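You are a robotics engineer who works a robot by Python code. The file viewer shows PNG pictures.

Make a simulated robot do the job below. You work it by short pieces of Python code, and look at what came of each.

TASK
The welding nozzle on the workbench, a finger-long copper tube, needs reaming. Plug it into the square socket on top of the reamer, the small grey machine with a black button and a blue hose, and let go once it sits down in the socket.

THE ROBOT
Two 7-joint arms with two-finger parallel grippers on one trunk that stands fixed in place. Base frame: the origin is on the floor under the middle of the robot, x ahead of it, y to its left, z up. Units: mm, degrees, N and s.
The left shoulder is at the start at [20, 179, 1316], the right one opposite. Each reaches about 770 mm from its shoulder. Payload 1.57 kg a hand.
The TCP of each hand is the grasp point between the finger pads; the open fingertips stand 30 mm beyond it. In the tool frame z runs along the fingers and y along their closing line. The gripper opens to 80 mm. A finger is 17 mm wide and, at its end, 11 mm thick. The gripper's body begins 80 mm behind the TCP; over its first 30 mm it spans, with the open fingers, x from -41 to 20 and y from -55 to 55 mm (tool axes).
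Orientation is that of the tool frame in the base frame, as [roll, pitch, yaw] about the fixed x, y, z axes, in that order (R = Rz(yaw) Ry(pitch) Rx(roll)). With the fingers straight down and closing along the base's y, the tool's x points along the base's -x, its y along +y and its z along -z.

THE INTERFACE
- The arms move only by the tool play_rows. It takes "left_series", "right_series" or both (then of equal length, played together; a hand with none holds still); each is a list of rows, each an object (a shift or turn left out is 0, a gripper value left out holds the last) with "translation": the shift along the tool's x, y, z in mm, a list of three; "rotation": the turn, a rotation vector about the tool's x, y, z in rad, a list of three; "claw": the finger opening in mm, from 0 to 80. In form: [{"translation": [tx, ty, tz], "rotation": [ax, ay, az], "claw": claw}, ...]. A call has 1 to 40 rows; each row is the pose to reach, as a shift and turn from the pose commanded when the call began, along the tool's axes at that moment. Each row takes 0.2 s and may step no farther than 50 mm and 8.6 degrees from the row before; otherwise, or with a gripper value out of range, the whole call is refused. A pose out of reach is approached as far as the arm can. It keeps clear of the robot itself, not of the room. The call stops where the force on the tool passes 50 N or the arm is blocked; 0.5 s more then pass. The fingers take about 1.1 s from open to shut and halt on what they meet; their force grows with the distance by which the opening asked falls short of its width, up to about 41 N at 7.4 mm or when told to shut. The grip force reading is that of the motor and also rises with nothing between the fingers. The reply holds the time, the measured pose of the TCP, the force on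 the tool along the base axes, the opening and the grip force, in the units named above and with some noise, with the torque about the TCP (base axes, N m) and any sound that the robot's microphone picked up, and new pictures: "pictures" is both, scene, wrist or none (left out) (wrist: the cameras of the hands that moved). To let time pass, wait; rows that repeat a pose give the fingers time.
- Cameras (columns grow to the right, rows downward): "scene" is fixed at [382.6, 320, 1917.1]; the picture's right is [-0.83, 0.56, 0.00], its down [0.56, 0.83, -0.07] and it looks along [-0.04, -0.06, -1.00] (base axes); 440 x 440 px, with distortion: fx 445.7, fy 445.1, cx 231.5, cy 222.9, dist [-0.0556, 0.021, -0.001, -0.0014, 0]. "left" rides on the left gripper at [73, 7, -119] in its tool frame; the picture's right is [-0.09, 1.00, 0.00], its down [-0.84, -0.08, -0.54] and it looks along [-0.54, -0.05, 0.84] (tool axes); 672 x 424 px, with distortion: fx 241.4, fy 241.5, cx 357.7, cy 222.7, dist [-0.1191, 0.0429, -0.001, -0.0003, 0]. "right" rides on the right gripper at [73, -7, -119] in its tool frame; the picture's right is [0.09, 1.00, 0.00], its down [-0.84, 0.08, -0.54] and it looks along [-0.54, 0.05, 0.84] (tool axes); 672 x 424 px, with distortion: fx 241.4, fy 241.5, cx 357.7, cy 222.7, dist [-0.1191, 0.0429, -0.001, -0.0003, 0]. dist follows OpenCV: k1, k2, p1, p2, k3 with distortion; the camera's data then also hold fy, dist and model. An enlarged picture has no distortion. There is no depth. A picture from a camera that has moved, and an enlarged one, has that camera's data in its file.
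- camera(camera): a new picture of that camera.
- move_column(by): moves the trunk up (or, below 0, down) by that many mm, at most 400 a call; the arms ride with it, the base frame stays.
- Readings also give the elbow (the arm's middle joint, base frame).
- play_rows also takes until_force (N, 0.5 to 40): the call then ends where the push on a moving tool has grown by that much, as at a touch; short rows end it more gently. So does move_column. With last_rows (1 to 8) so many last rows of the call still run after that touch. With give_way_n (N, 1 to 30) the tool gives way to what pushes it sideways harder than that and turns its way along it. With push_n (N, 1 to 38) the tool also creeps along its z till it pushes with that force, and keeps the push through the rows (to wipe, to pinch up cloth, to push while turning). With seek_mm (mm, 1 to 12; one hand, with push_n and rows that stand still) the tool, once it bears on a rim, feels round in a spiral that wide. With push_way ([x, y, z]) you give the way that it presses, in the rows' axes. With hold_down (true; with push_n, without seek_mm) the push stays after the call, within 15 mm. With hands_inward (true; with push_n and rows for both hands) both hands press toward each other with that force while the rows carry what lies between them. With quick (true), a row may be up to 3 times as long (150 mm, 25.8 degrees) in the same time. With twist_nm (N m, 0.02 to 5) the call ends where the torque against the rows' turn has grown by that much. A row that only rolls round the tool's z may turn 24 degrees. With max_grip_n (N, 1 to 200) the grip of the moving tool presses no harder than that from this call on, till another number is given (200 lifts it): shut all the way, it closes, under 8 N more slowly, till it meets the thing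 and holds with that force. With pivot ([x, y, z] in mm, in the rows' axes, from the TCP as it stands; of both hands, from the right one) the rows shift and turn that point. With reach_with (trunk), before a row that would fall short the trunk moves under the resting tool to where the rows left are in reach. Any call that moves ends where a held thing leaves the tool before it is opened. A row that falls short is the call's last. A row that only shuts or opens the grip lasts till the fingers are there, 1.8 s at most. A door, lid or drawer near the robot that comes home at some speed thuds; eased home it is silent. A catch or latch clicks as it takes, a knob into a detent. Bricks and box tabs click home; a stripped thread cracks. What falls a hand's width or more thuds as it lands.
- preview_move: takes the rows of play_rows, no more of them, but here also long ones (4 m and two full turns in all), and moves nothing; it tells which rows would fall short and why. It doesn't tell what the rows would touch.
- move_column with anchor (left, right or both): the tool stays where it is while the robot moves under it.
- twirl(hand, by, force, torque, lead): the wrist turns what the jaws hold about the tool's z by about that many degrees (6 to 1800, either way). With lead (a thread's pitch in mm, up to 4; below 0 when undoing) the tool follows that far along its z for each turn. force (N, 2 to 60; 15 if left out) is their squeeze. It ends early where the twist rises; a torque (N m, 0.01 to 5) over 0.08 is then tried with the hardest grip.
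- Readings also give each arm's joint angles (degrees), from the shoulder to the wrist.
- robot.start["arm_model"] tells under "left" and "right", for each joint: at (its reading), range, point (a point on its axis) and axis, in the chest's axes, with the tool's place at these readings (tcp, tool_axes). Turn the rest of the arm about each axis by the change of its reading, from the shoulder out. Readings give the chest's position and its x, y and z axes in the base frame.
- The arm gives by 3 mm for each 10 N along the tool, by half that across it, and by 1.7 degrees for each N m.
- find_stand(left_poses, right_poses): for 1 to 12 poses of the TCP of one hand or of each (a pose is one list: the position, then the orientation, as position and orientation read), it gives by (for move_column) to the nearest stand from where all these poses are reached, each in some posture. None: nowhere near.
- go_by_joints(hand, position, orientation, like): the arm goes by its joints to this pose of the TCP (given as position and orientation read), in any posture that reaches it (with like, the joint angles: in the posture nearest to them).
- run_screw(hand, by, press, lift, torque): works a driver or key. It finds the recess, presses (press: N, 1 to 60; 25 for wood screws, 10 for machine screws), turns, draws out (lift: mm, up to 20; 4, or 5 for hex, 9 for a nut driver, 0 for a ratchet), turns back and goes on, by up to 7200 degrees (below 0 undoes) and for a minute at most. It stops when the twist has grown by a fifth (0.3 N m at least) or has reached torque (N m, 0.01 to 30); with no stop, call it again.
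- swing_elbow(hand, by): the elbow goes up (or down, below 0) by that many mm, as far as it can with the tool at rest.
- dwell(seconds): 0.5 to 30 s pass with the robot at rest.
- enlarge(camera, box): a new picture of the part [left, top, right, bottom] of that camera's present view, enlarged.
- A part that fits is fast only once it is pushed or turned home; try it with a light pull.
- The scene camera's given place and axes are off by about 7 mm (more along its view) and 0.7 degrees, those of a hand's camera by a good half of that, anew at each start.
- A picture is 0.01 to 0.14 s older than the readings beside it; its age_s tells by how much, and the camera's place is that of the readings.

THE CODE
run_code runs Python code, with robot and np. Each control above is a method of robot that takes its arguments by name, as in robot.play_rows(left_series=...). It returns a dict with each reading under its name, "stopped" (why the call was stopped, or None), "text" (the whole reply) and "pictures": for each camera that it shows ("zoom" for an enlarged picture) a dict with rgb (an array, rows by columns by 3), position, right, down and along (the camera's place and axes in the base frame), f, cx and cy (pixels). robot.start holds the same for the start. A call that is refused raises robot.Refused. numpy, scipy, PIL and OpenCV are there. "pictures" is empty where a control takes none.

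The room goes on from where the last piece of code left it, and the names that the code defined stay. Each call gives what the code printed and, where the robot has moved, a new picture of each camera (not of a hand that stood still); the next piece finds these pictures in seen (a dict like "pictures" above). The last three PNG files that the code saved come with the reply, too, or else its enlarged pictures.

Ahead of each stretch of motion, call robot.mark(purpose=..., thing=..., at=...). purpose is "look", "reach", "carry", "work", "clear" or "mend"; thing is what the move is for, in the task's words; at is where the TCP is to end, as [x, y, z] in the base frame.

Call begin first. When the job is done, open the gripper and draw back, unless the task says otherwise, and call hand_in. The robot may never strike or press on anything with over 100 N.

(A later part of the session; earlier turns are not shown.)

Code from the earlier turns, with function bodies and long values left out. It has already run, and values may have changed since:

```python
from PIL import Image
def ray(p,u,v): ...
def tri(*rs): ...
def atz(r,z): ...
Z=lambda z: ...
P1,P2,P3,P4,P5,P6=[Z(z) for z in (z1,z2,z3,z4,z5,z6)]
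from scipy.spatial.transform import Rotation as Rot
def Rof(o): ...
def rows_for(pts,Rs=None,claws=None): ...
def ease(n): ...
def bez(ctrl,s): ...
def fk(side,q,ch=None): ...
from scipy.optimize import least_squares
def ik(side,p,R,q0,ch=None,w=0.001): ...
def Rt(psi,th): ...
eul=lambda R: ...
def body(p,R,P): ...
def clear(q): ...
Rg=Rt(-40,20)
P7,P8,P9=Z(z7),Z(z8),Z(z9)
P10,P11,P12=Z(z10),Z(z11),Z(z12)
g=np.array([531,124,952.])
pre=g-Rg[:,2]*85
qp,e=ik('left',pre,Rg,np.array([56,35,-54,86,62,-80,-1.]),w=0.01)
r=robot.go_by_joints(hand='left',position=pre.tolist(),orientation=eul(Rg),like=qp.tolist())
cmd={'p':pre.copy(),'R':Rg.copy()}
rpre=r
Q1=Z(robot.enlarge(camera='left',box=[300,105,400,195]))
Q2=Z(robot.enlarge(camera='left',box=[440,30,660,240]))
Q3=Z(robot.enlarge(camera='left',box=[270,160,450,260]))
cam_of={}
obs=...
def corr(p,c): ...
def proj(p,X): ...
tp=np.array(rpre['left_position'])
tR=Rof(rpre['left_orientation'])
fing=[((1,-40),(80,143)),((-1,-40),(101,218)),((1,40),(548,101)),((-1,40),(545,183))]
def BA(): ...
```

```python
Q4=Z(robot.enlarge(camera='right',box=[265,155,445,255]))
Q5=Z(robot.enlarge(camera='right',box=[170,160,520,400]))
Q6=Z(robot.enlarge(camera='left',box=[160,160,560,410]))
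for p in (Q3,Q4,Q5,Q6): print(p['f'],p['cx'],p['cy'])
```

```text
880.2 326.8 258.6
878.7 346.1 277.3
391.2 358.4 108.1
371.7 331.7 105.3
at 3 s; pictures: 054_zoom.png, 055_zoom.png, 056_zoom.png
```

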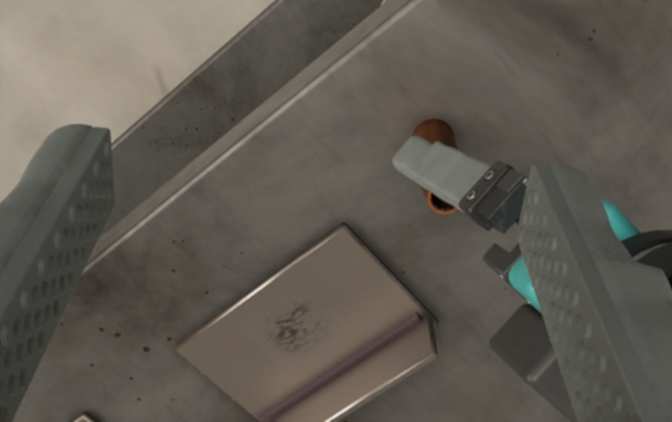

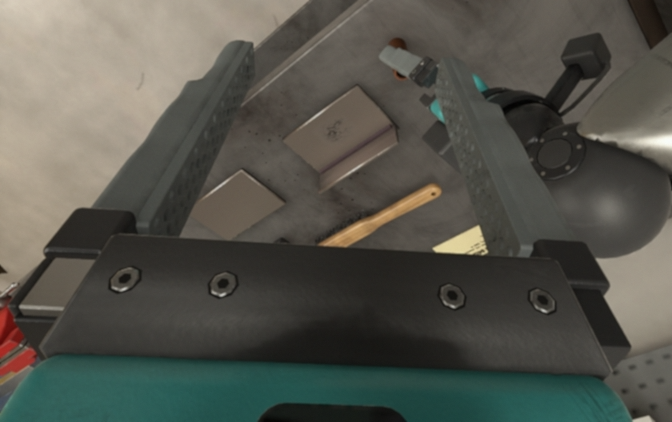

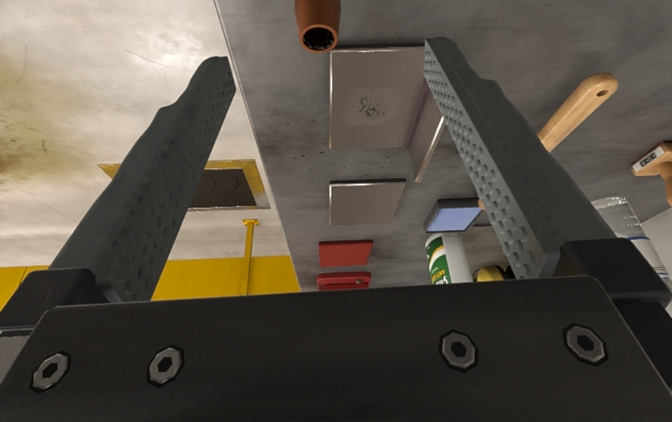

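```python
tpR=np.array(rpre['right_position']);tRR=Rof(rpre['right_orientation'])
fingR=[((1,-40),(110,129)),((-1,-40),(113,200)),((1,40),(533,165)),((-1,40),(518,232))]
scrL=[(50,371.5),(166,365.5),(459,350),(585.5,344)];scrR=[(124,279),(223,284.5),(452.5,296),(542.5,300.5)]
def BA(show=None):
    names=list(obs)
    X0=[tri(*[ray(*o) for o in obs[n]])[0] for n in names]
    def f(v):
        C=v[:18].reshape(3,6);w,zt,hg,xs,zs,y1,y2=v[18:25];X=v[25:].reshape(-1,3);res=[]
        for n,x in zip(names,X):
            for p,u,vv in obs[n]: res+=list((proj(corr(p,C[cam_of[id(p)]]),x)-[u,vv])/1.3)
        for (s,y),uv in fing: res+=list((proj(corr(Q3,C[1]),tp+tR@[s*w,np.sign(y)*hg,zt])-uv)/(2 if s>0 else 4))
        for (s,y),uv in fingR: res+=list((proj(corr(Q4,C[2]),tpR+tRR@[s*w,np.sign(y)*hg,zt])-uv)/(2 if s>0 else 4))
        for y,a,b in zip((-y1,-y2,y2,y1),scrL,scrR):
            res+=list((proj(corr(Q6,C[1]),tp+tR@[xs,y,zs])-a)/1.5)+list((proj(corr(Q5,C[2]),tpR+tRR@[xs,y,zs])-b)/1.5)
        res+=list(C[0]/[5,5,12,.5,.5,.5])+list(C[1]/[2.5,2.5,7,.3,.3,.3])+list(C[2]/[2.5,2.5,7,.3,.3,.3])+[(w-8)/1,(zt-30)/1,(hg-40)/.5]
        return np.array(res)
    s=least_squares(f,np.r_[np.zeros(18),8,30,40,15,-85,40,20,np.ravel(X0)])
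    cov=np.linalg.inv(s.jac.T@s.jac);sd=np.sqrt(np.diag(cov))
    print('rms',np.sqrt(np.mean(s.fun**2)),'max',abs(s.fun).max());print(s.x[:18].reshape(3,6).round(2),s.x[18:25].round(1))
    X=dict(zip(names,s.x[25:].reshape(-1,3)))
    for n,d in zip(names,sd[25:].reshape(-1,3)):
        if show is None or n in show: print(n,X[n].round(1),d.round(1))
    return s.x[:18].reshape(3,6),X
C,X=BA()
import cv2
def circ(img,p,c,r,col,ax=None):
    t=np.linspace(0,2*np.pi,60);e1,e2=np.eye(3)[:2]
    if ax is not None:
        e1=np.cross(e2,ax);e1/=np.linalg.norm(e1);e2=np.cross(ax,e1)
    uv=proj(p,np.array(c)+r*np.outer(np.cos(t),e1)+r*np.outer(np.sin(t),e2))
    cv2.polylines(img,[np.round(uv*16).astype(np.int32)],True,col,1,cv2.LINE_AA,4)
zb=np.mean([X[k][2] for k in ('s1','s2','s3','s4')]);N=X['noz'];print('bench',zb)
img=Q1['rgb'].copy();p=corr(Q1,C[1])
circ(img,p,N,9.5,(0,255,0));circ(img,p,[N[0],N[1],zb],12,(0,255,0));circ(img,p,N-[0,0,18],12,(0,255,255))
Image.fromarray(img).resize((1344,844)).save('ov.png')
```

```text
rms 0.4993745595657326 max 2.414106660229418
[[ 3.15  1.5  -6.65  0.49  0.04 -0.21]
 [ 1.61 -0.78 10.93 -0.1   0.21  0.14]
 [ 6.04  1.4  -6.6   0.37 -0.12  0.22]] [  7.7  30.1  40.5  17.3 -87.   34.6  19. ]
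A [412.8 388.1 907.7] [1.2 0.8 2.3]
B [320.  481.6 907.8] [1.3 0.9 2.5]
C [419.4 581.5 905.6] [1.7 1.3 3.9]
D [512.3 487.2 906.9] [1.5 1.2 2.7]
button [ 390.3  459.3 1003.6] [1.2 0.8 2. ]
TL [ 430.   467.1 1022.6] [1.2 0.8 1.9]
TR [ 398.7  499.4 1020.4] [1.3 0.9 2.1]
BR [ 429.7  530.4 1022.9] [1.3 0.9 2.1]
BL [ 461.5  498.8 1021.9] [1.3 0.9 2.1]
pin [ 430.1  498.8 1012.8] [1.3 0.9 2.1]
noz [522.1 125.2 975.7] [0.7 0.6 1.1]
punch [607.1 293.1 972.7] [1.3 0.9 1.5]
brush [745.5 210.8 937.8] [1.7 1.1 1.7]
c1 [922.7 249.4 899.3] [2.2 1.4 2. ]
c2 [833.5 339.1 898.4] [2.  1.3 1.9]
c3 [887.9 393.  898.5] [2.1 1.5 1.9]
c4 [978.  302.7 898.9] [2.4 1.6 2.1]
plate [580.5  78.2 909.3] [1.1 1.  1.6]
s1 [596.5 237.3 895. ] [2.4 0.9 3.3]
s2 [614.1 234.7 896.6] [2.6 0.9 3.3]
s3 [586.9 199.1 894.7] [3.1 1.1 4.4]
s4 [594.4 207.2 895.1] [3.  1.  4.1]
bench 895.3584824974822
at 3 s; pictures: ov.png
```

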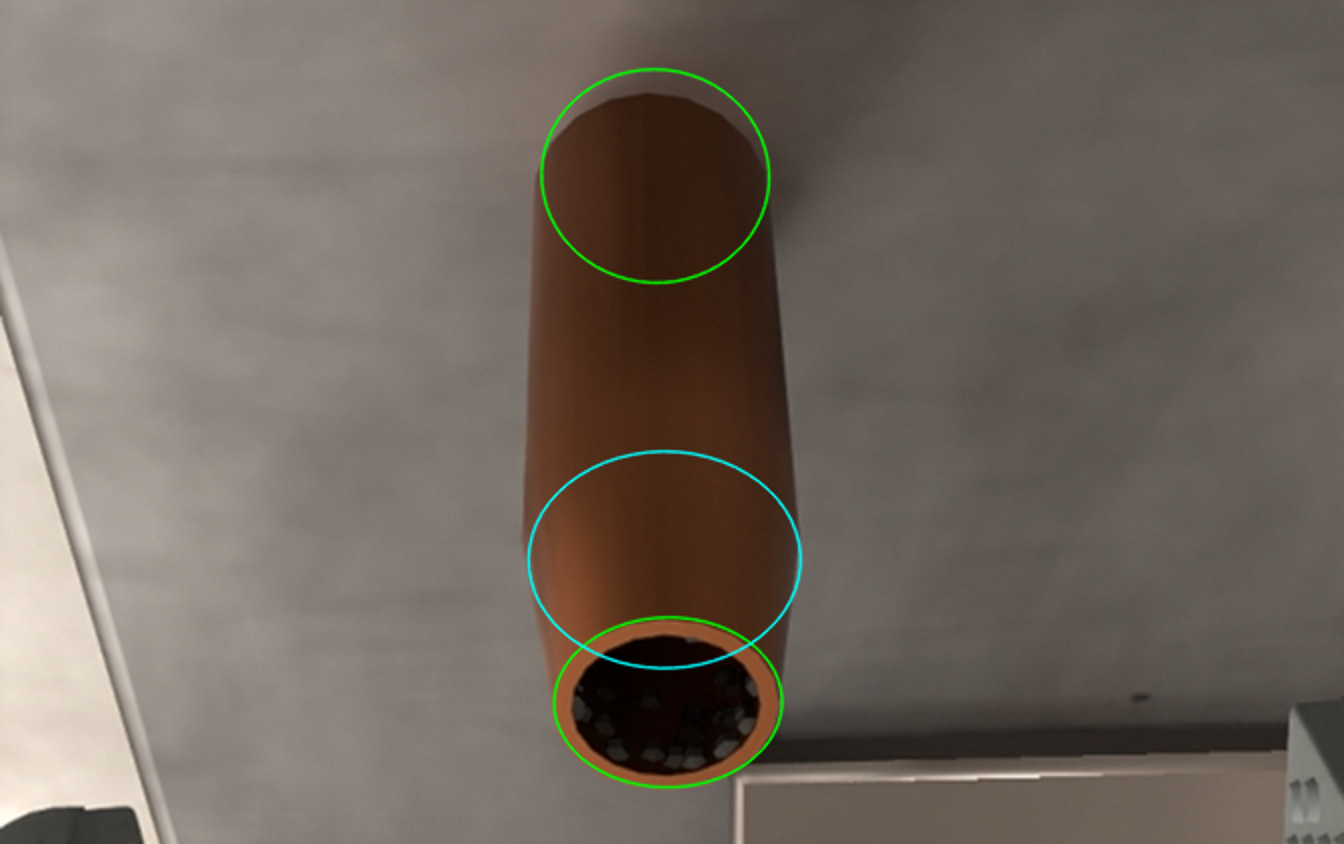

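```python
p4=corr(P4,C[0]);p5=corr(P5,C[2]);p6=corr(P6,C[1])
def zalong(p,uv,Xp):
    zs=np.arange(950,1030,.1);e=[np.linalg.norm(proj(p,[Xp[0],Xp[1],z])-uv) for z in zs];i=np.argmin(e);return round(zs[i],1),round(e[i],1)
print(zalong(p4,(140,86),X['TL']),zalong(p4,(325,123),X['TR']),zalong(p4,(100,272),X['BL']),zalong(p5,(337,260),X['TL']),zalong(p6,(325,299),X['TL']))
print('floor disc',zalong(p4,(212.5,200.5),X['pin']))
I=np.array([atz(ray(p4,*uv),1022) for uv in [(174,148),(297,173),(272,307),(146,282)]]);print(I.round(1),I.mean(0),np.linalg.norm(I-np.roll(I,1,0),axis=1))
Image.fromarray(P4['rgb']).resize((1100,1100),Image.LANCZOS).point(lambda v:min(255,v*1.8)).save('a.png')
Image.fromarray(P5['rgb'][190:350,320:510]).resize((1140,960),Image.LANCZOS).point(lambda v:min(255,v*1.8)).save('b.png')
```

```text
(np.float64(986.9), np.float64(1.8)) (np.float64(984.5), np.float64(4.4)) (np.float64(985.8), np.float64(2.4)) (np.float64(991.0), np.float64(0.9)) (np.float64(983.1), np.float64(10.6))
floor disc (np.float64(989.4), np.float64(0.4))
[[ 429.1  477.9 1022. ]
 [ 408.7  498.3 1022. ]
 [ 430.4  520.2 1022. ]
 [ 451.4  499.5 1022. ]] [ 429.89327361  498.9863098  1022.        ] [31.01629268 28.87427292 30.86403142 29.47679779]
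at 3 s; pictures: a.png, b.png
```

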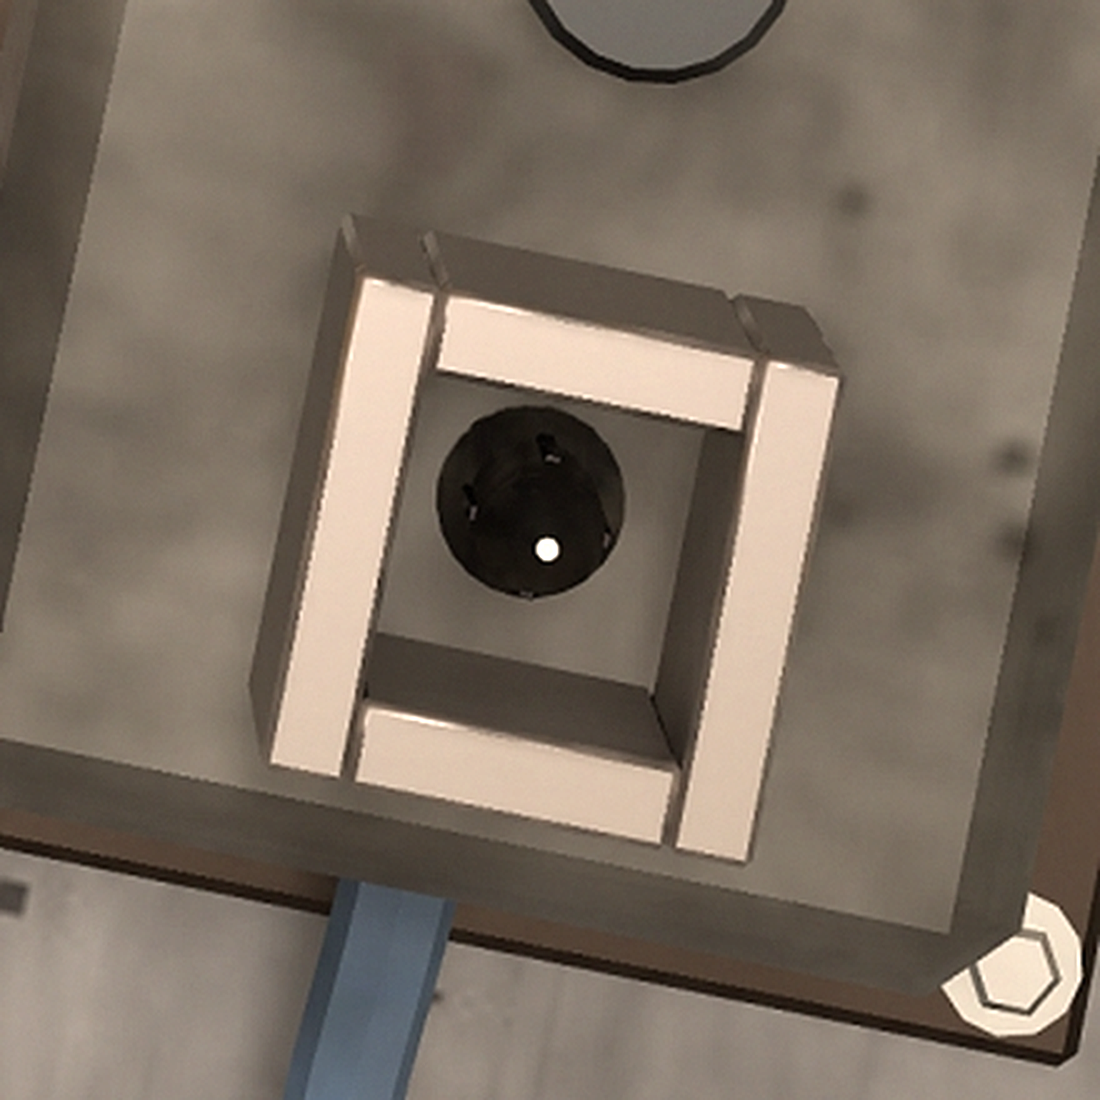

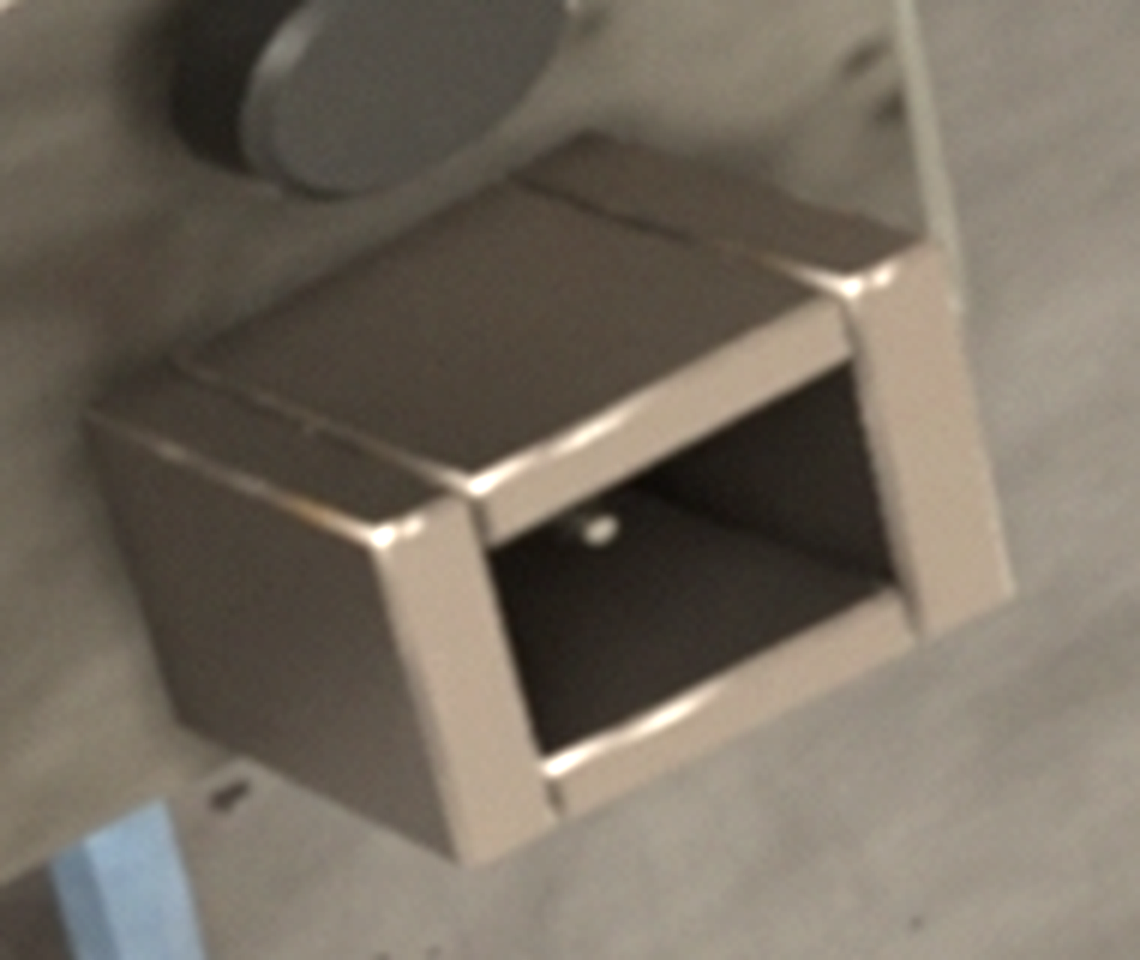

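```python
h=np.array([np.cos(np.radians(-40)),np.sin(np.radians(-40)),0])
N=np.array([521.9,125.0,975.7])
g=N-7.6*h-[0,0,6]
s=ease(7)
pts=[cmd['p']+(g-cmd['p'])*k for k in s]+[g]
claws=[76,70,63,56,49,43,37,0]
rows=rows_for(pts,claws=claws)
print(robot.preview_move(left_series=rows)['text'])
robot.mark(purpose='reach',thing='welding nozzle',at=g.round(1).tolist())
r=robot.play_rows(left_series=rows,max_grip_n=30)
cmd['p']=g.copy();rg=r
print(g,r['text'])
G1=Z(robot.enlarge(camera='left',box=[270,100,450,250]))
```

```text
every row is in reach
[516.07806223 129.88518583 969.7       ] t: 5.7
left_position: [516.3, 129.4, 969.4]
left_orientation: [-180.0, 20.0, 140.1]
left_ft_force: [-0.6, 0.0, -0.5]
left_moment: [-0.01, 0.0, 0.02]
left_finger_gap: 24.2
left_gripper_force: 27.0
left_joint angles: [51.0, 32.6, -55.9, 79.9, 57.9, -73.4, -3.7]
left_elbow: [233.8, 316.3, 1164.1]
right_position: [397.3, 57.9, 1253.1]
right_orientation: [-179.9, 0.0, 180.0]
right_ft_force: [-0.1, -0.1, -0.5]
right_moment: [0.01, -0.05, 0.0]
right_finger_gap: 80.1
right_gripper_force: 0.0
right_joint angles: [101.7, 6.2, -76.3, 78.8, -81.1, 106.7, -104.6]
right_elbow: [307.1, -182.2, 1384.8]
left joints allow a turn about the tool's z of: [170.0, -220.0]
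trunk travel left (down, up): [-369.0, 201.0]
chest position: [-0.7, 1.0, 1316.3]
chest axes: [[1.0, 0.0, 0.0], [0.0, 1.0, 0.0], [0.0, 0.0, 1.0]]
at 6 s; pictures: scene, left, 059_zoom.png
```

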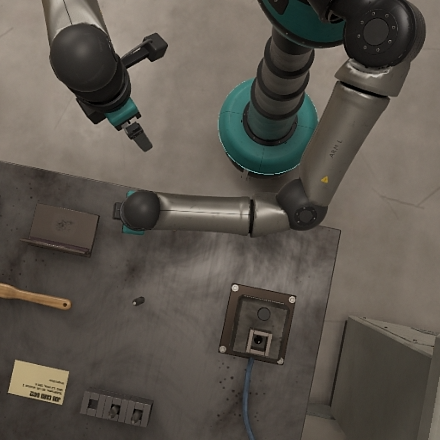

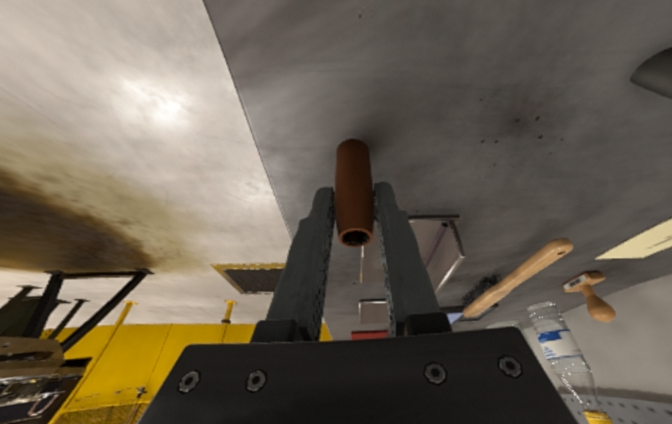

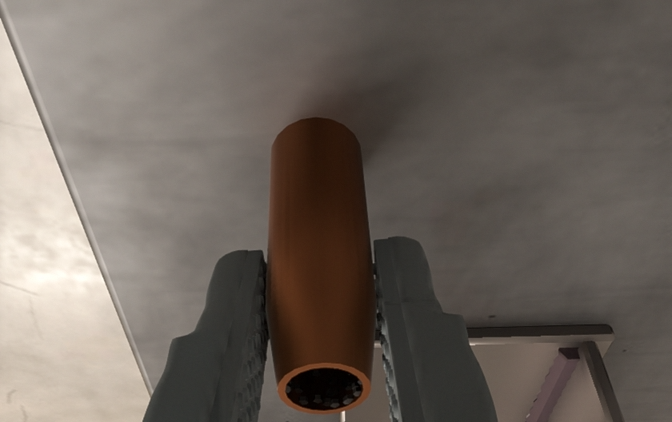

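```python
img=G1['rgb'].copy();p=corr(G1,C[1])
circ(img,p,N,9.3,(0,255,0));circ(img,p,[N[0],N[1],900],12.2,(0,255,0))
Image.fromarray(img[90:,200:450]).resize((750,996),Image.LANCZOS).save('ov.png')
gp=np.array(rg['left_position']);gR=Rof(rg['left_orientation'])
bot_t=gR.T@(np.array([N[0],N[1],900])-gp);top_t=gR.T@(N-gp);print(bot_t,top_t)
S=np.array([430,498.9,1022.])
b0=cmd['p']+cmd['R']@bot_t
ctrl=[b0,b0+[0,0,70],[505,220,1075],[440,470,1095],S+[0,0,50],S+[0,0,14]]
s=ease(18)
Rs=[Rt(-40+55*(3*k**2-2*k**3),20) for k in s]
bs=[bez(ctrl,k) for k in s]
pts=[b-R@bot_t for b,R in zip(bs,Rs)]
q=np.array(rg['left_joint angles']);pp=cmd['p'];RR=cmd['R']
for b,p_,R in zip(bs,pts,Rs):
    q,e=ik('left',p_,R,q,w=0.02);print(b.round(),round(np.linalg.norm(p_-pp)),round(np.degrees(Rot.from_matrix(RR.T@R).magnitude()),1),q.round(),round(clear(q)));pp=p_;RR=R
print(robot.preview_move(left_series=rows_for(pts+[pts[-1]-[0,0,50]],Rs+[Rs[-1]]))['text'])
```

```text
[17.04699299  0.21659127 67.64933938] [-8.84393186  0.21659127 -3.48539202]
[522. 126. 903.] 3 0.0 [ 51.  33. -56.  80.  58. -74.  -4.] 56
[521. 127. 913.] 9 0.2 [ 52.  33. -56.  81.  58. -75.  -3.] 53
[521. 131. 928.] 16 0.7 [ 53.  34. -55.  83.  59. -77.  -2.] 48
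[519. 141. 948.] 23 1.5 [ 54.  36. -54.  86.  60. -79.   0.] 48
[514. 161. 972.] 31 2.7 [ 55.  40. -52.  89.  62. -82.   3.] 58
[508. 191. 997.] 40 4.0 [ 56.  44. -49.  93.  64. -85.   6.] 68
[ 498.  232. 1021.] 48 5.3 [ 56.  50. -46.  96.  67. -87.   8.] 83
[ 487.  281. 1042.] 54 6.3 [ 55.  57. -43.  97.  69. -88.  10.] 116
[ 474.  333. 1058.] 55 6.8 [ 54.  63. -40.  97.  72. -88.  12.] 159
[ 461.  383. 1067.] 52 6.8 [ 53.  69. -38.  95.  74. -87.  12.] 202
[ 450.  425. 1070.] 43 6.3 [ 51.  74. -37.  92.  75. -86.  13.] 238
[ 442.  458. 1069.] 33 5.3 [ 50.  76. -37.  90.  76. -84.  14.] 247
[ 436.  479. 1063.] 22 4.0 [ 48.  78. -37.  88.  76. -82.  15.] 247
[ 432.  491. 1056.] 14 2.7 [ 47.  79. -38.  87.  76. -80.  16.] 247
[ 431.  497. 1048.] 9 1.5 [ 46.  79. -38.  86.  76. -79.  17.] 247
[ 430.  498. 1042.] 7 0.7 [ 45.  79. -38.  86.  76. -77.  18.] 247
[ 430.  499. 1038.] 4 0.2 [ 44.  79. -38.  86.  76. -77.  18.] 247
[ 430.  499. 1036.] 2 0.0 [ 44.  79. -39.  86.  76. -76.  18.] 247
every row is in reach
at 6 s; pictures: scene, ov.png
```

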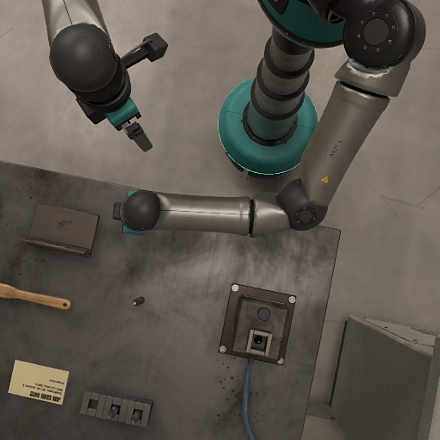

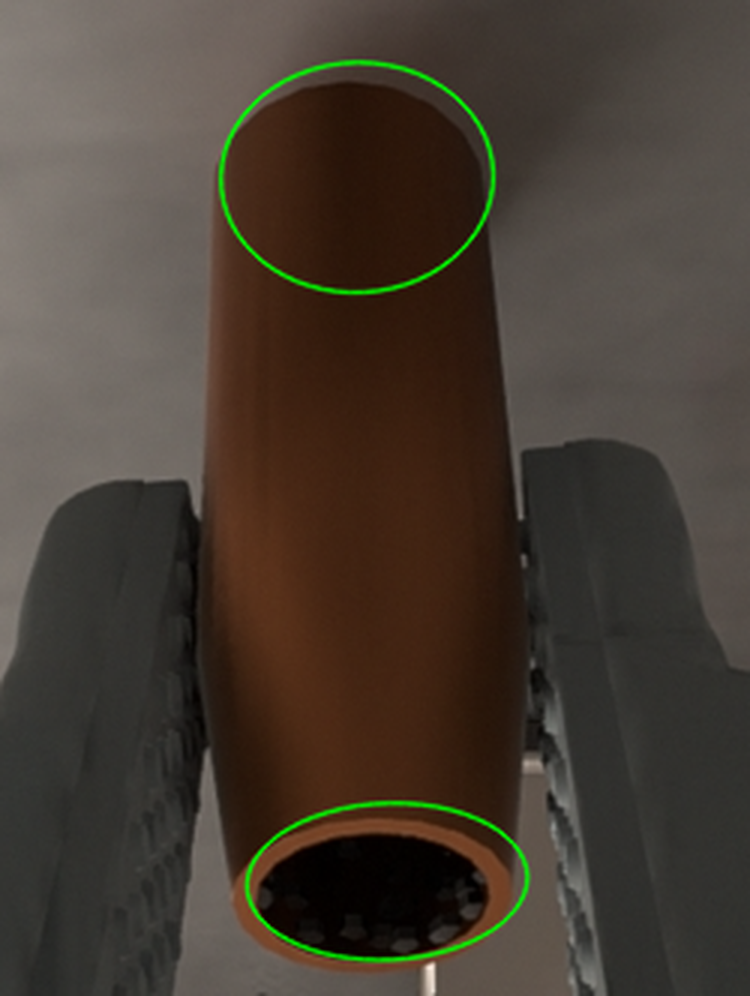

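```python
bot_t=bot_t+[-0.8,-0.4,-0.8]
b0=cmd['p']+cmd['R']@bot_t
ctrl=[b0,b0+[0,0,70],[505,220,1075],[440,470,1090],S+[0,0,45],S+[0,0,12]]
s=ease(21)
Rs=[Rt(-40+55*(3*k**2-2*k**3),20) for k in s]
pts=[bez(ctrl,k)-R@bot_t for k,R in zip(s,Rs)]
robot.mark(purpose='carry',thing='welding nozzle',at=pts[-1].round(1).tolist())
r=robot.play_rows(left_series=rows_for(pts,Rs))
cmd={'p':pts[-1].copy(),'R':Rs[-1].copy()};rh=r
print(cmd['p'],r['text'])
H1=Z(robot.enlarge(camera='left',box=[270,60,450,180]))
H2=Z(robot.enlarge(camera='right',box=[560,150,672,250]))
H3=Z(robot.enlarge(camera='left',box=[250,10,530,260]))
```

```text
[ 422.61473839  497.11100381 1102.37462979] t: 10.2
left_position: [421.6, 497.1, 1102.5]
left_orientation: [179.8, 20.0, -165.2]
left_ft_force: [-0.9, 0.5, -2.5]
left_moment: [0.02, 0.03, 0.02]
left_finger_gap: 24.2
left_gripper_force: 27.4
left_joint angles: [41.9, 79.3, -36.5, 86.4, 75.5, -76.4, 18.0]
left_elbow: [85.3, 462.3, 1277.3]
right_position: [397.3, 58.0, 1253.1]
right_orientation: [-179.9, 0.0, 180.0]
right_ft_force: [0.5, -0.5, -0.2]
right_moment: [0.0, 0.02, -0.01]
right_finger_gap: 80.1
right_gripper_force: 0.0
right_joint angles: [101.6, 6.2, -76.3, 78.9, -81.1, 106.7, -104.6]
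right_elbow: [307.1, -182.2, 1384.8]
left joints allow a turn about the tool's z of: [190.0, -150.0]
trunk travel left (down, up): [-369.0, 201.0]
chest position: [-0.7, 1.0, 1316.6]
chest axes: [[1.0, 0.0, 0.0], [0.0, 1.0, 0.0], [0.0, 0.0, 1.0]]
at 10 s; pictures: scene, left, 064_zoom.png, 065_zoom.png, 066_zoom.png
```

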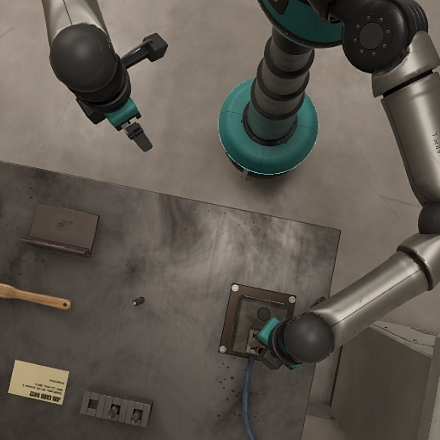

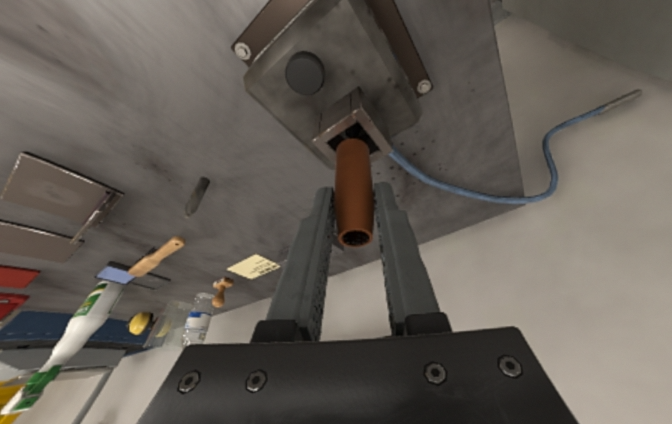

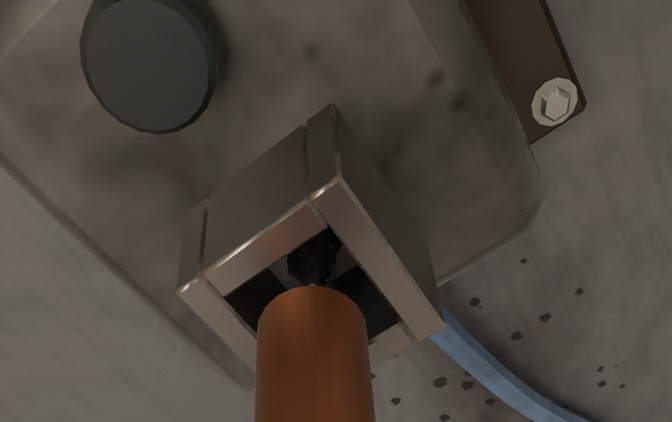

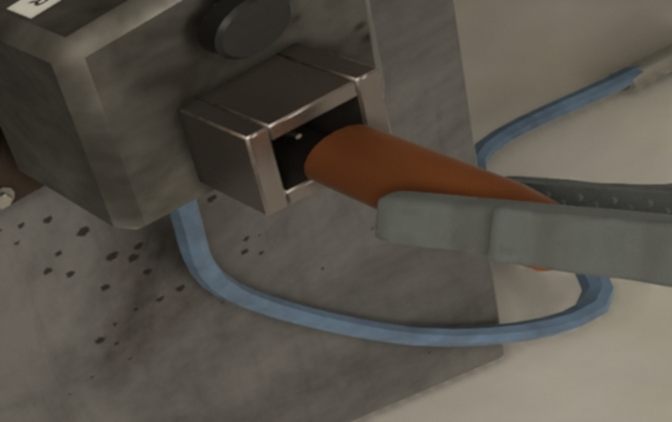

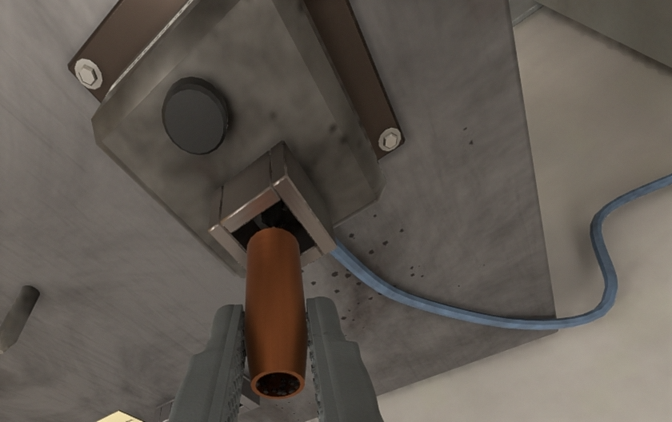

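```python
for p in (H1,H3): cam_of[id(p)]=1
cam_of[id(H2)]=2
obs['TL'].append((H1,178,292));obs['TR'].append((H1,340,179));obs['BR'].append((H1,443,326))
obs['C'].append((H1,555,103));obs['A'].append((H3,87,74));obs['button'].append((H1,147,64))
C,X=BA(show=['TL','TR','BR','BL','pin','noz','button'])
Sc=np.mean([X[k] for k in ('TL','TR','BR','BL')],0);print('socket',Sc)
hp=np.array(rh['left_position']);hR=Rof(rh['left_orientation'])
b=hp+hR@bot_t;print('bottom',b)
ims=[]
for H,c,box in ((H1,1,(160,150,460,420)),(H2,2,(170,20,470,290))):
    p=corr(H,C[c]);img=np.clip(H['rgb']*1.5,0,255).astype(np.uint8)
    img=cv2.resize(img,None,fx=3,fy=3,interpolation=cv2.INTER_CUBIC);p['f']*=3;p['cx']=p['cx']*3+1;p['cy']=p['cy']*3+1
    circ(img,p,b,12.2,(0,255,0));circ(img,p,[b[0],b[1],Sc[2]],12.2,(0,255,255))
    cv2.polylines(img,[np.round(proj(p,np.array([X[k] for k in ('TL','TR','BR','BL')]))).astype(np.int32)],True,(255,255,0),1,cv2.LINE_AA)
    ims.append(img[box[1]*3:box[3]*3,box[0]*3:box[2]*3])
Image.fromarray(np.hstack(ims)).save('ov.png')
```

```text
rms 0.5244547876943781 max 2.421678781376077
[[ 2.66  2.64 -8.87  0.53  0.13 -0.19]
 [ 1.39 -0.62  9.34 -0.13  0.31  0.22]
 [ 6.05  1.56 -8.    0.35 -0.07  0.28]] [  7.8  30.   40.8  18.6 -88.7  34.3  18.8]
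button [ 390.1  460.1 1005.3] [0.8 0.3 1.5]
TL [ 429.8  468.4 1023.3] [0.9 0.3 1.4]
TR [ 398.6  500.4 1022.4] [0.9 0.4 1.5]
BR [ 429.5  531.6 1023.9] [1.  0.5 1.4]
BL [ 461.3  499.9 1023.2] [1.  0.5 1.7]
pin [ 429.9  499.9 1014.1] [1.  0.6 1.7]
noz [521.9 125.7 976.3] [0.6 0.5 1. ]
socket [ 429.81860405  500.08530993 1023.20607939]
bottom [ 428.93193043  499.08883341 1034.12515131]
at 10 s; pictures: ov.png
```

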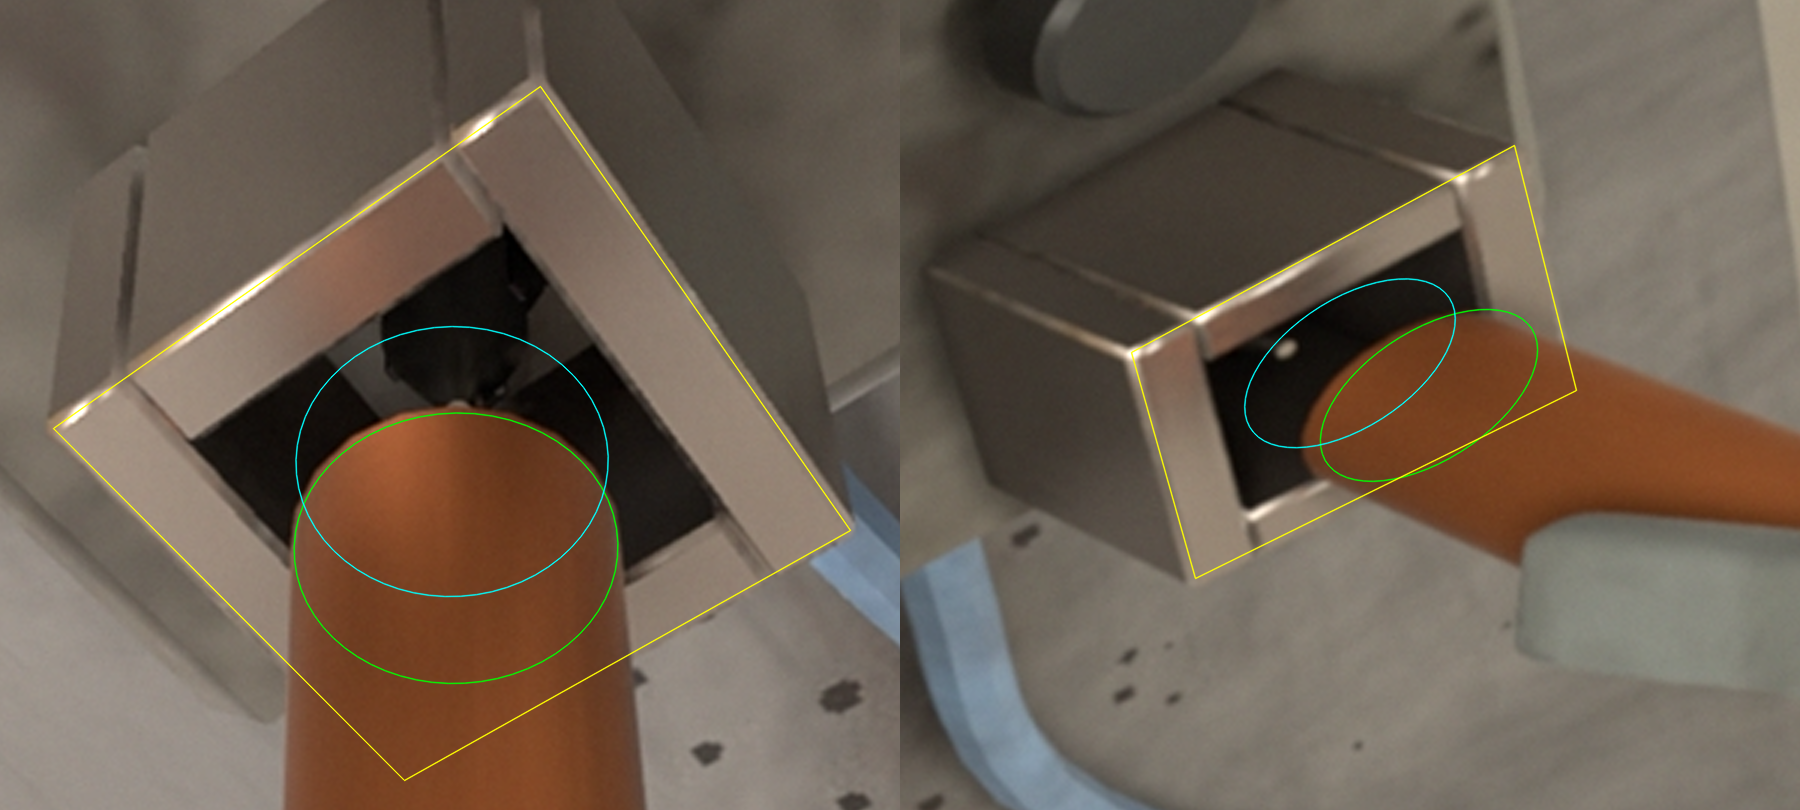

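```python
L=[((u+480-1)/3,(v+450-1)/3) for u,v in [(455,405),(340,445),(570,442),(292,540),(621,540)]]
Rr=[((u-900+510-1)/3,(v+60-1)/3) for u,v in [(1301,445),(1350,358),(1420,322),(1480,316),(1330,485)]]
t=np.linspace(0,2*np.pi,2000)
def f(v):
    c=v[:3]+v[3]*np.c_[np.cos(t),np.sin(t),0*t];res=[]
    for H,k,U in ((H1,1,L),(H2,2,Rr)):
        uv=proj(corr(H,C[k]),c).astype(np.float32)
        res+=[cv2.pointPolygonTest(uv,u,True) for u in U]
    return res
s=least_squares(f,np.r_[b,12.3],diff_step=1e-4);print(s.x,np.round(s.fun,1))
bb=s.x[:3];print('offset',Sc-bb)
```

```text
[ 430.16047628  499.40279939 1032.12038134   12.5822053 ] [-0.7 -0.9 -0.4  0.1  0.1  0.9 -0.3  1.   1.9 -0.6]
offset [-0.34187223  0.68251053 -8.91430195]
at 10 s; pictures: none, as the robot has not moved
```

```python
dz=[2,6,11,16,21,26,31,35,38,40,41.5,43,44,45,46]
pts=[cmd['p']+np.array([-0.5,0.7,0])*min(1,d/6)-[0,0,d] for d in dz]
robot.mark(purpose='carry',thing='welding nozzle into the square socket',at=(cmd['p']+[-0.5,0.7,-43]).round(1).tolist())
r=robot.play_rows(left_series=rows_for(pts),until_force=6)
ri=r
print(r['text'])
I1=Z(robot.enlarge(camera='left',box=[260,90,460,260]))
I2=Z(robot.enlarge(camera='right',box=[560,150,672,250]))
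```

```text
t: 13.4
left_position: [422.1, 498.0, 1058.0]
left_orientation: [179.8, 20.2, -165.1]
left_ft_force: [-0.3, 1.6, 3.9]
left_moment: [0.02, -0.04, -0.01]
left_finger_gap: 24.2
left_gripper_force: 26.2
left_joint angles: [36.8, 78.4, -38.3, 85.0, 74.4, -69.1, 18.5]
left_elbow: [82.0, 462.0, 1266.8]
right_position: [397.1, 57.9, 1253.2]
right_orientation: [-179.9, 0.0, 180.0]
right_ft_force: [0.3, 0.2, -0.1]
right_moment: [0.04, 0.0, 0.01]
right_finger_gap: 80.1
right_gripper_force: 0.1
right_joint angles: [101.6, 6.2, -76.3, 78.9, -81.1, 106.7, -104.6]
right_elbow: [307.1, -182.2, 1384.8]
left joints allow a turn about the tool's z of: [190.0, -150.0]
trunk travel left (down, up): [-369.0, 201.0]
chest position: [-0.9, 0.9, 1316.6]
chest axes: [[1.0, 0.0, 0.0002], [0.0, 1.0, 0.0001], [-0.0002, -0.0001, 1.0]]
at 13 s; pictures: scene, left, 069_zoom.png, 070_zoom.png
```

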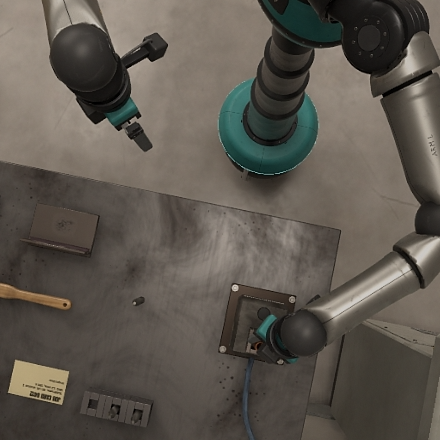

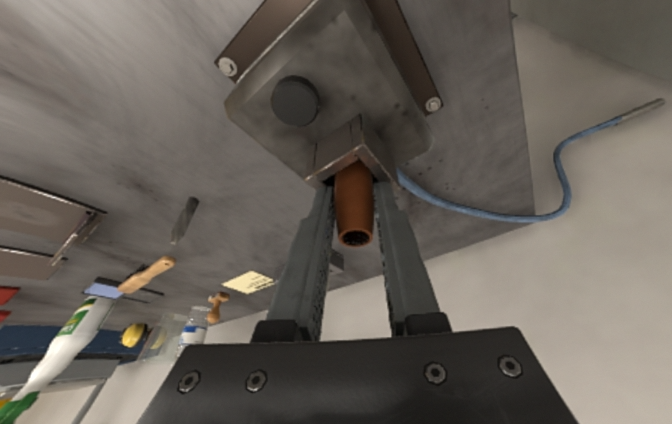

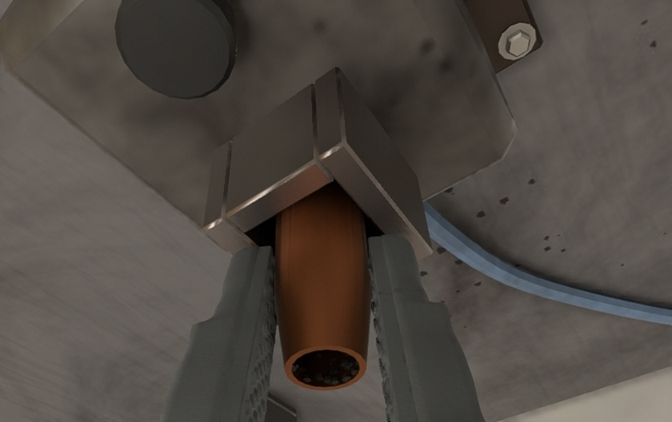

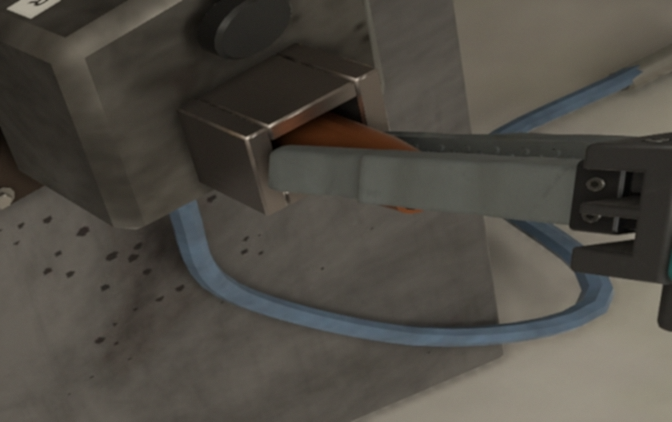

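```python
print(ri['stopped'])
cmd['p']=pts[-1].copy() if ri['stopped'] is None else np.array(ri['left_position'])
end=cmd['p']+[-22,-6,125]
s=ease(8)
pts=[cmd['p']]+[cmd['p']+(end-cmd['p'])*k for k in s]
rows=rows_for(pts,claws=[42,50,58,66,74,80,80,80,80])
pv=robot.preview_move(left_series=rows)['text'];print(pv)
if 'every row' in pv:
    robot.mark(purpose='clear',thing='welding nozzle',at=end.round(1).tolist())
    r=robot.play_rows(left_series=rows);cmd['p']=end
    print(r['text'])
    J1=Z(robot.enlarge(camera='left',box=[280,40,420,170]))
    J2=Z(robot.enlarge(camera='right',box=[560,150,672,250]))
    J3=Z(robot.enlarge(camera='scene',box=[210,275,310,375]))
```

```text
None
every row is in reach
t: 16.2
left_position: [400.1, 490.2, 1180.8]
left_orientation: [180.0, 20.0, -165.1]
left_ft_force: [-0.4, 0.3, 0.7]
left_moment: [0.01, 0.0, -0.01]
left_finger_gap: 80.1
left_gripper_force: 0.1
left_joint angles: [47.5, 83.3, -30.4, 91.4, 79.0, -88.5, 19.0]
left_elbow: [75.6, 468.7, 1303.0]
right_position: [397.2, 57.9, 1253.1]
right_orientation: [-179.9, 0.0, 180.0]
right_ft_force: [-0.3, -0.4, -0.9]
right_moment: [-0.04, 0.02, 0.0]
right_finger_gap: 80.1
right_gripper_force: 0.1
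right_joint angles: [101.6, 6.2, -76.3, 78.9, -81.1, 106.7, -104.6]
right_elbow: [307.1, -182.2, 1384.8]
left joints allow a turn about the tool's z of: [190.0, -150.0]
trunk travel left (down, up): [-369.0, 201.0]
chest position: [-0.8, 1.0, 1316.6]
chest axes: [[1.0, 0.0, 0.0001], [0.0, 1.0, 0.0], [-0.0001, 0.0, 1.0]]
at 16 s; pictures: scene, left, 074_zoom.png, 075_zoom.png, 076_zoom.png
```

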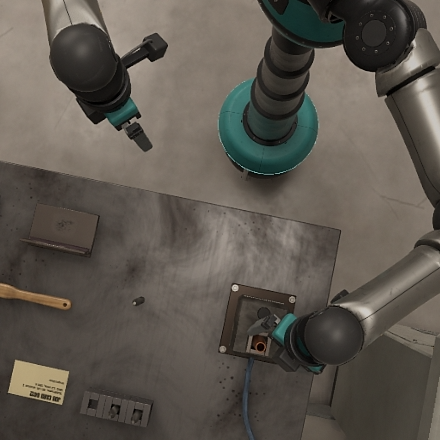

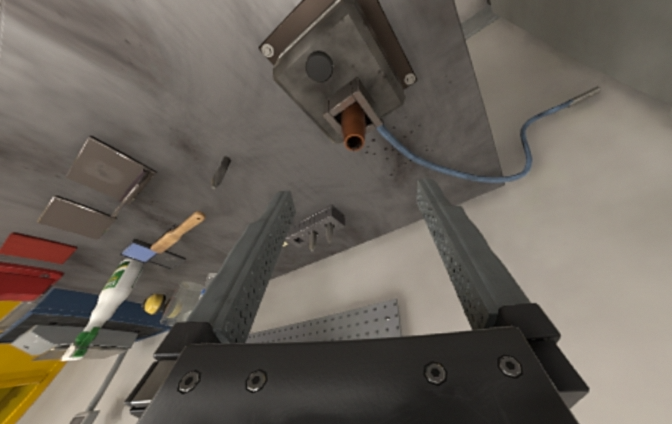

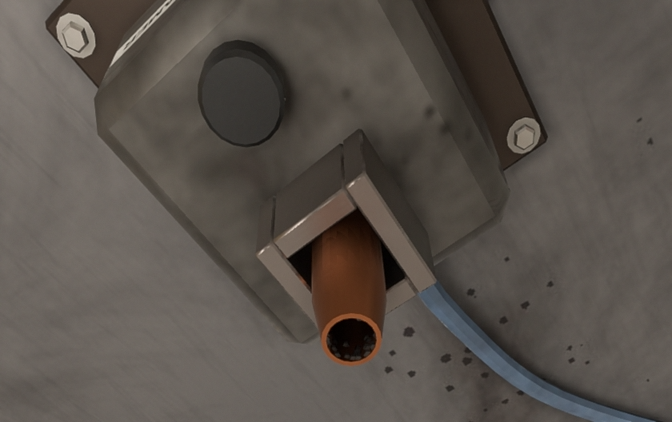

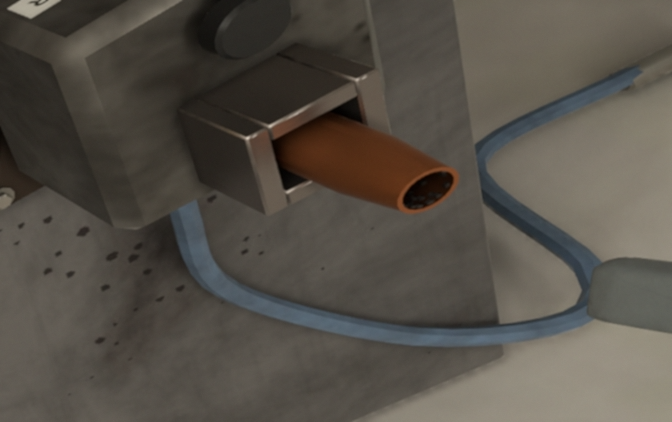

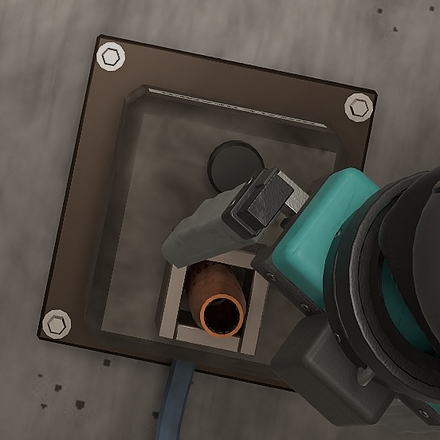

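```python
a,b_,c=corr(J1,C[1]),corr(J2,C[2]),corr(J3,C[0])
print('top',tri(ray(a,351.5,339.5),ray(b_,429,189.5),ray(c,222,315)))
print('socket foot',tri(ray(a,360,130),ray(b_,297,44)),tri(ray(a,259,206),ray(b_,180,110)),'rim',Sc)
```

```text
top (array([ 430. ,  499.8, 1066. ]), [0.5, 0.2, 0.4])
socket foot (array([398.8, 500.2, 990.5]), [0.0, 0.0]) (array([429.9, 467.8, 991.5]), [0.4, 0.4]) rim [ 429.81860405  500.08530993 1023.20607939]
at 16 s; pictures: none, as the robot has not moved
```

Request:
hand_in()

```text
Handed in.
```

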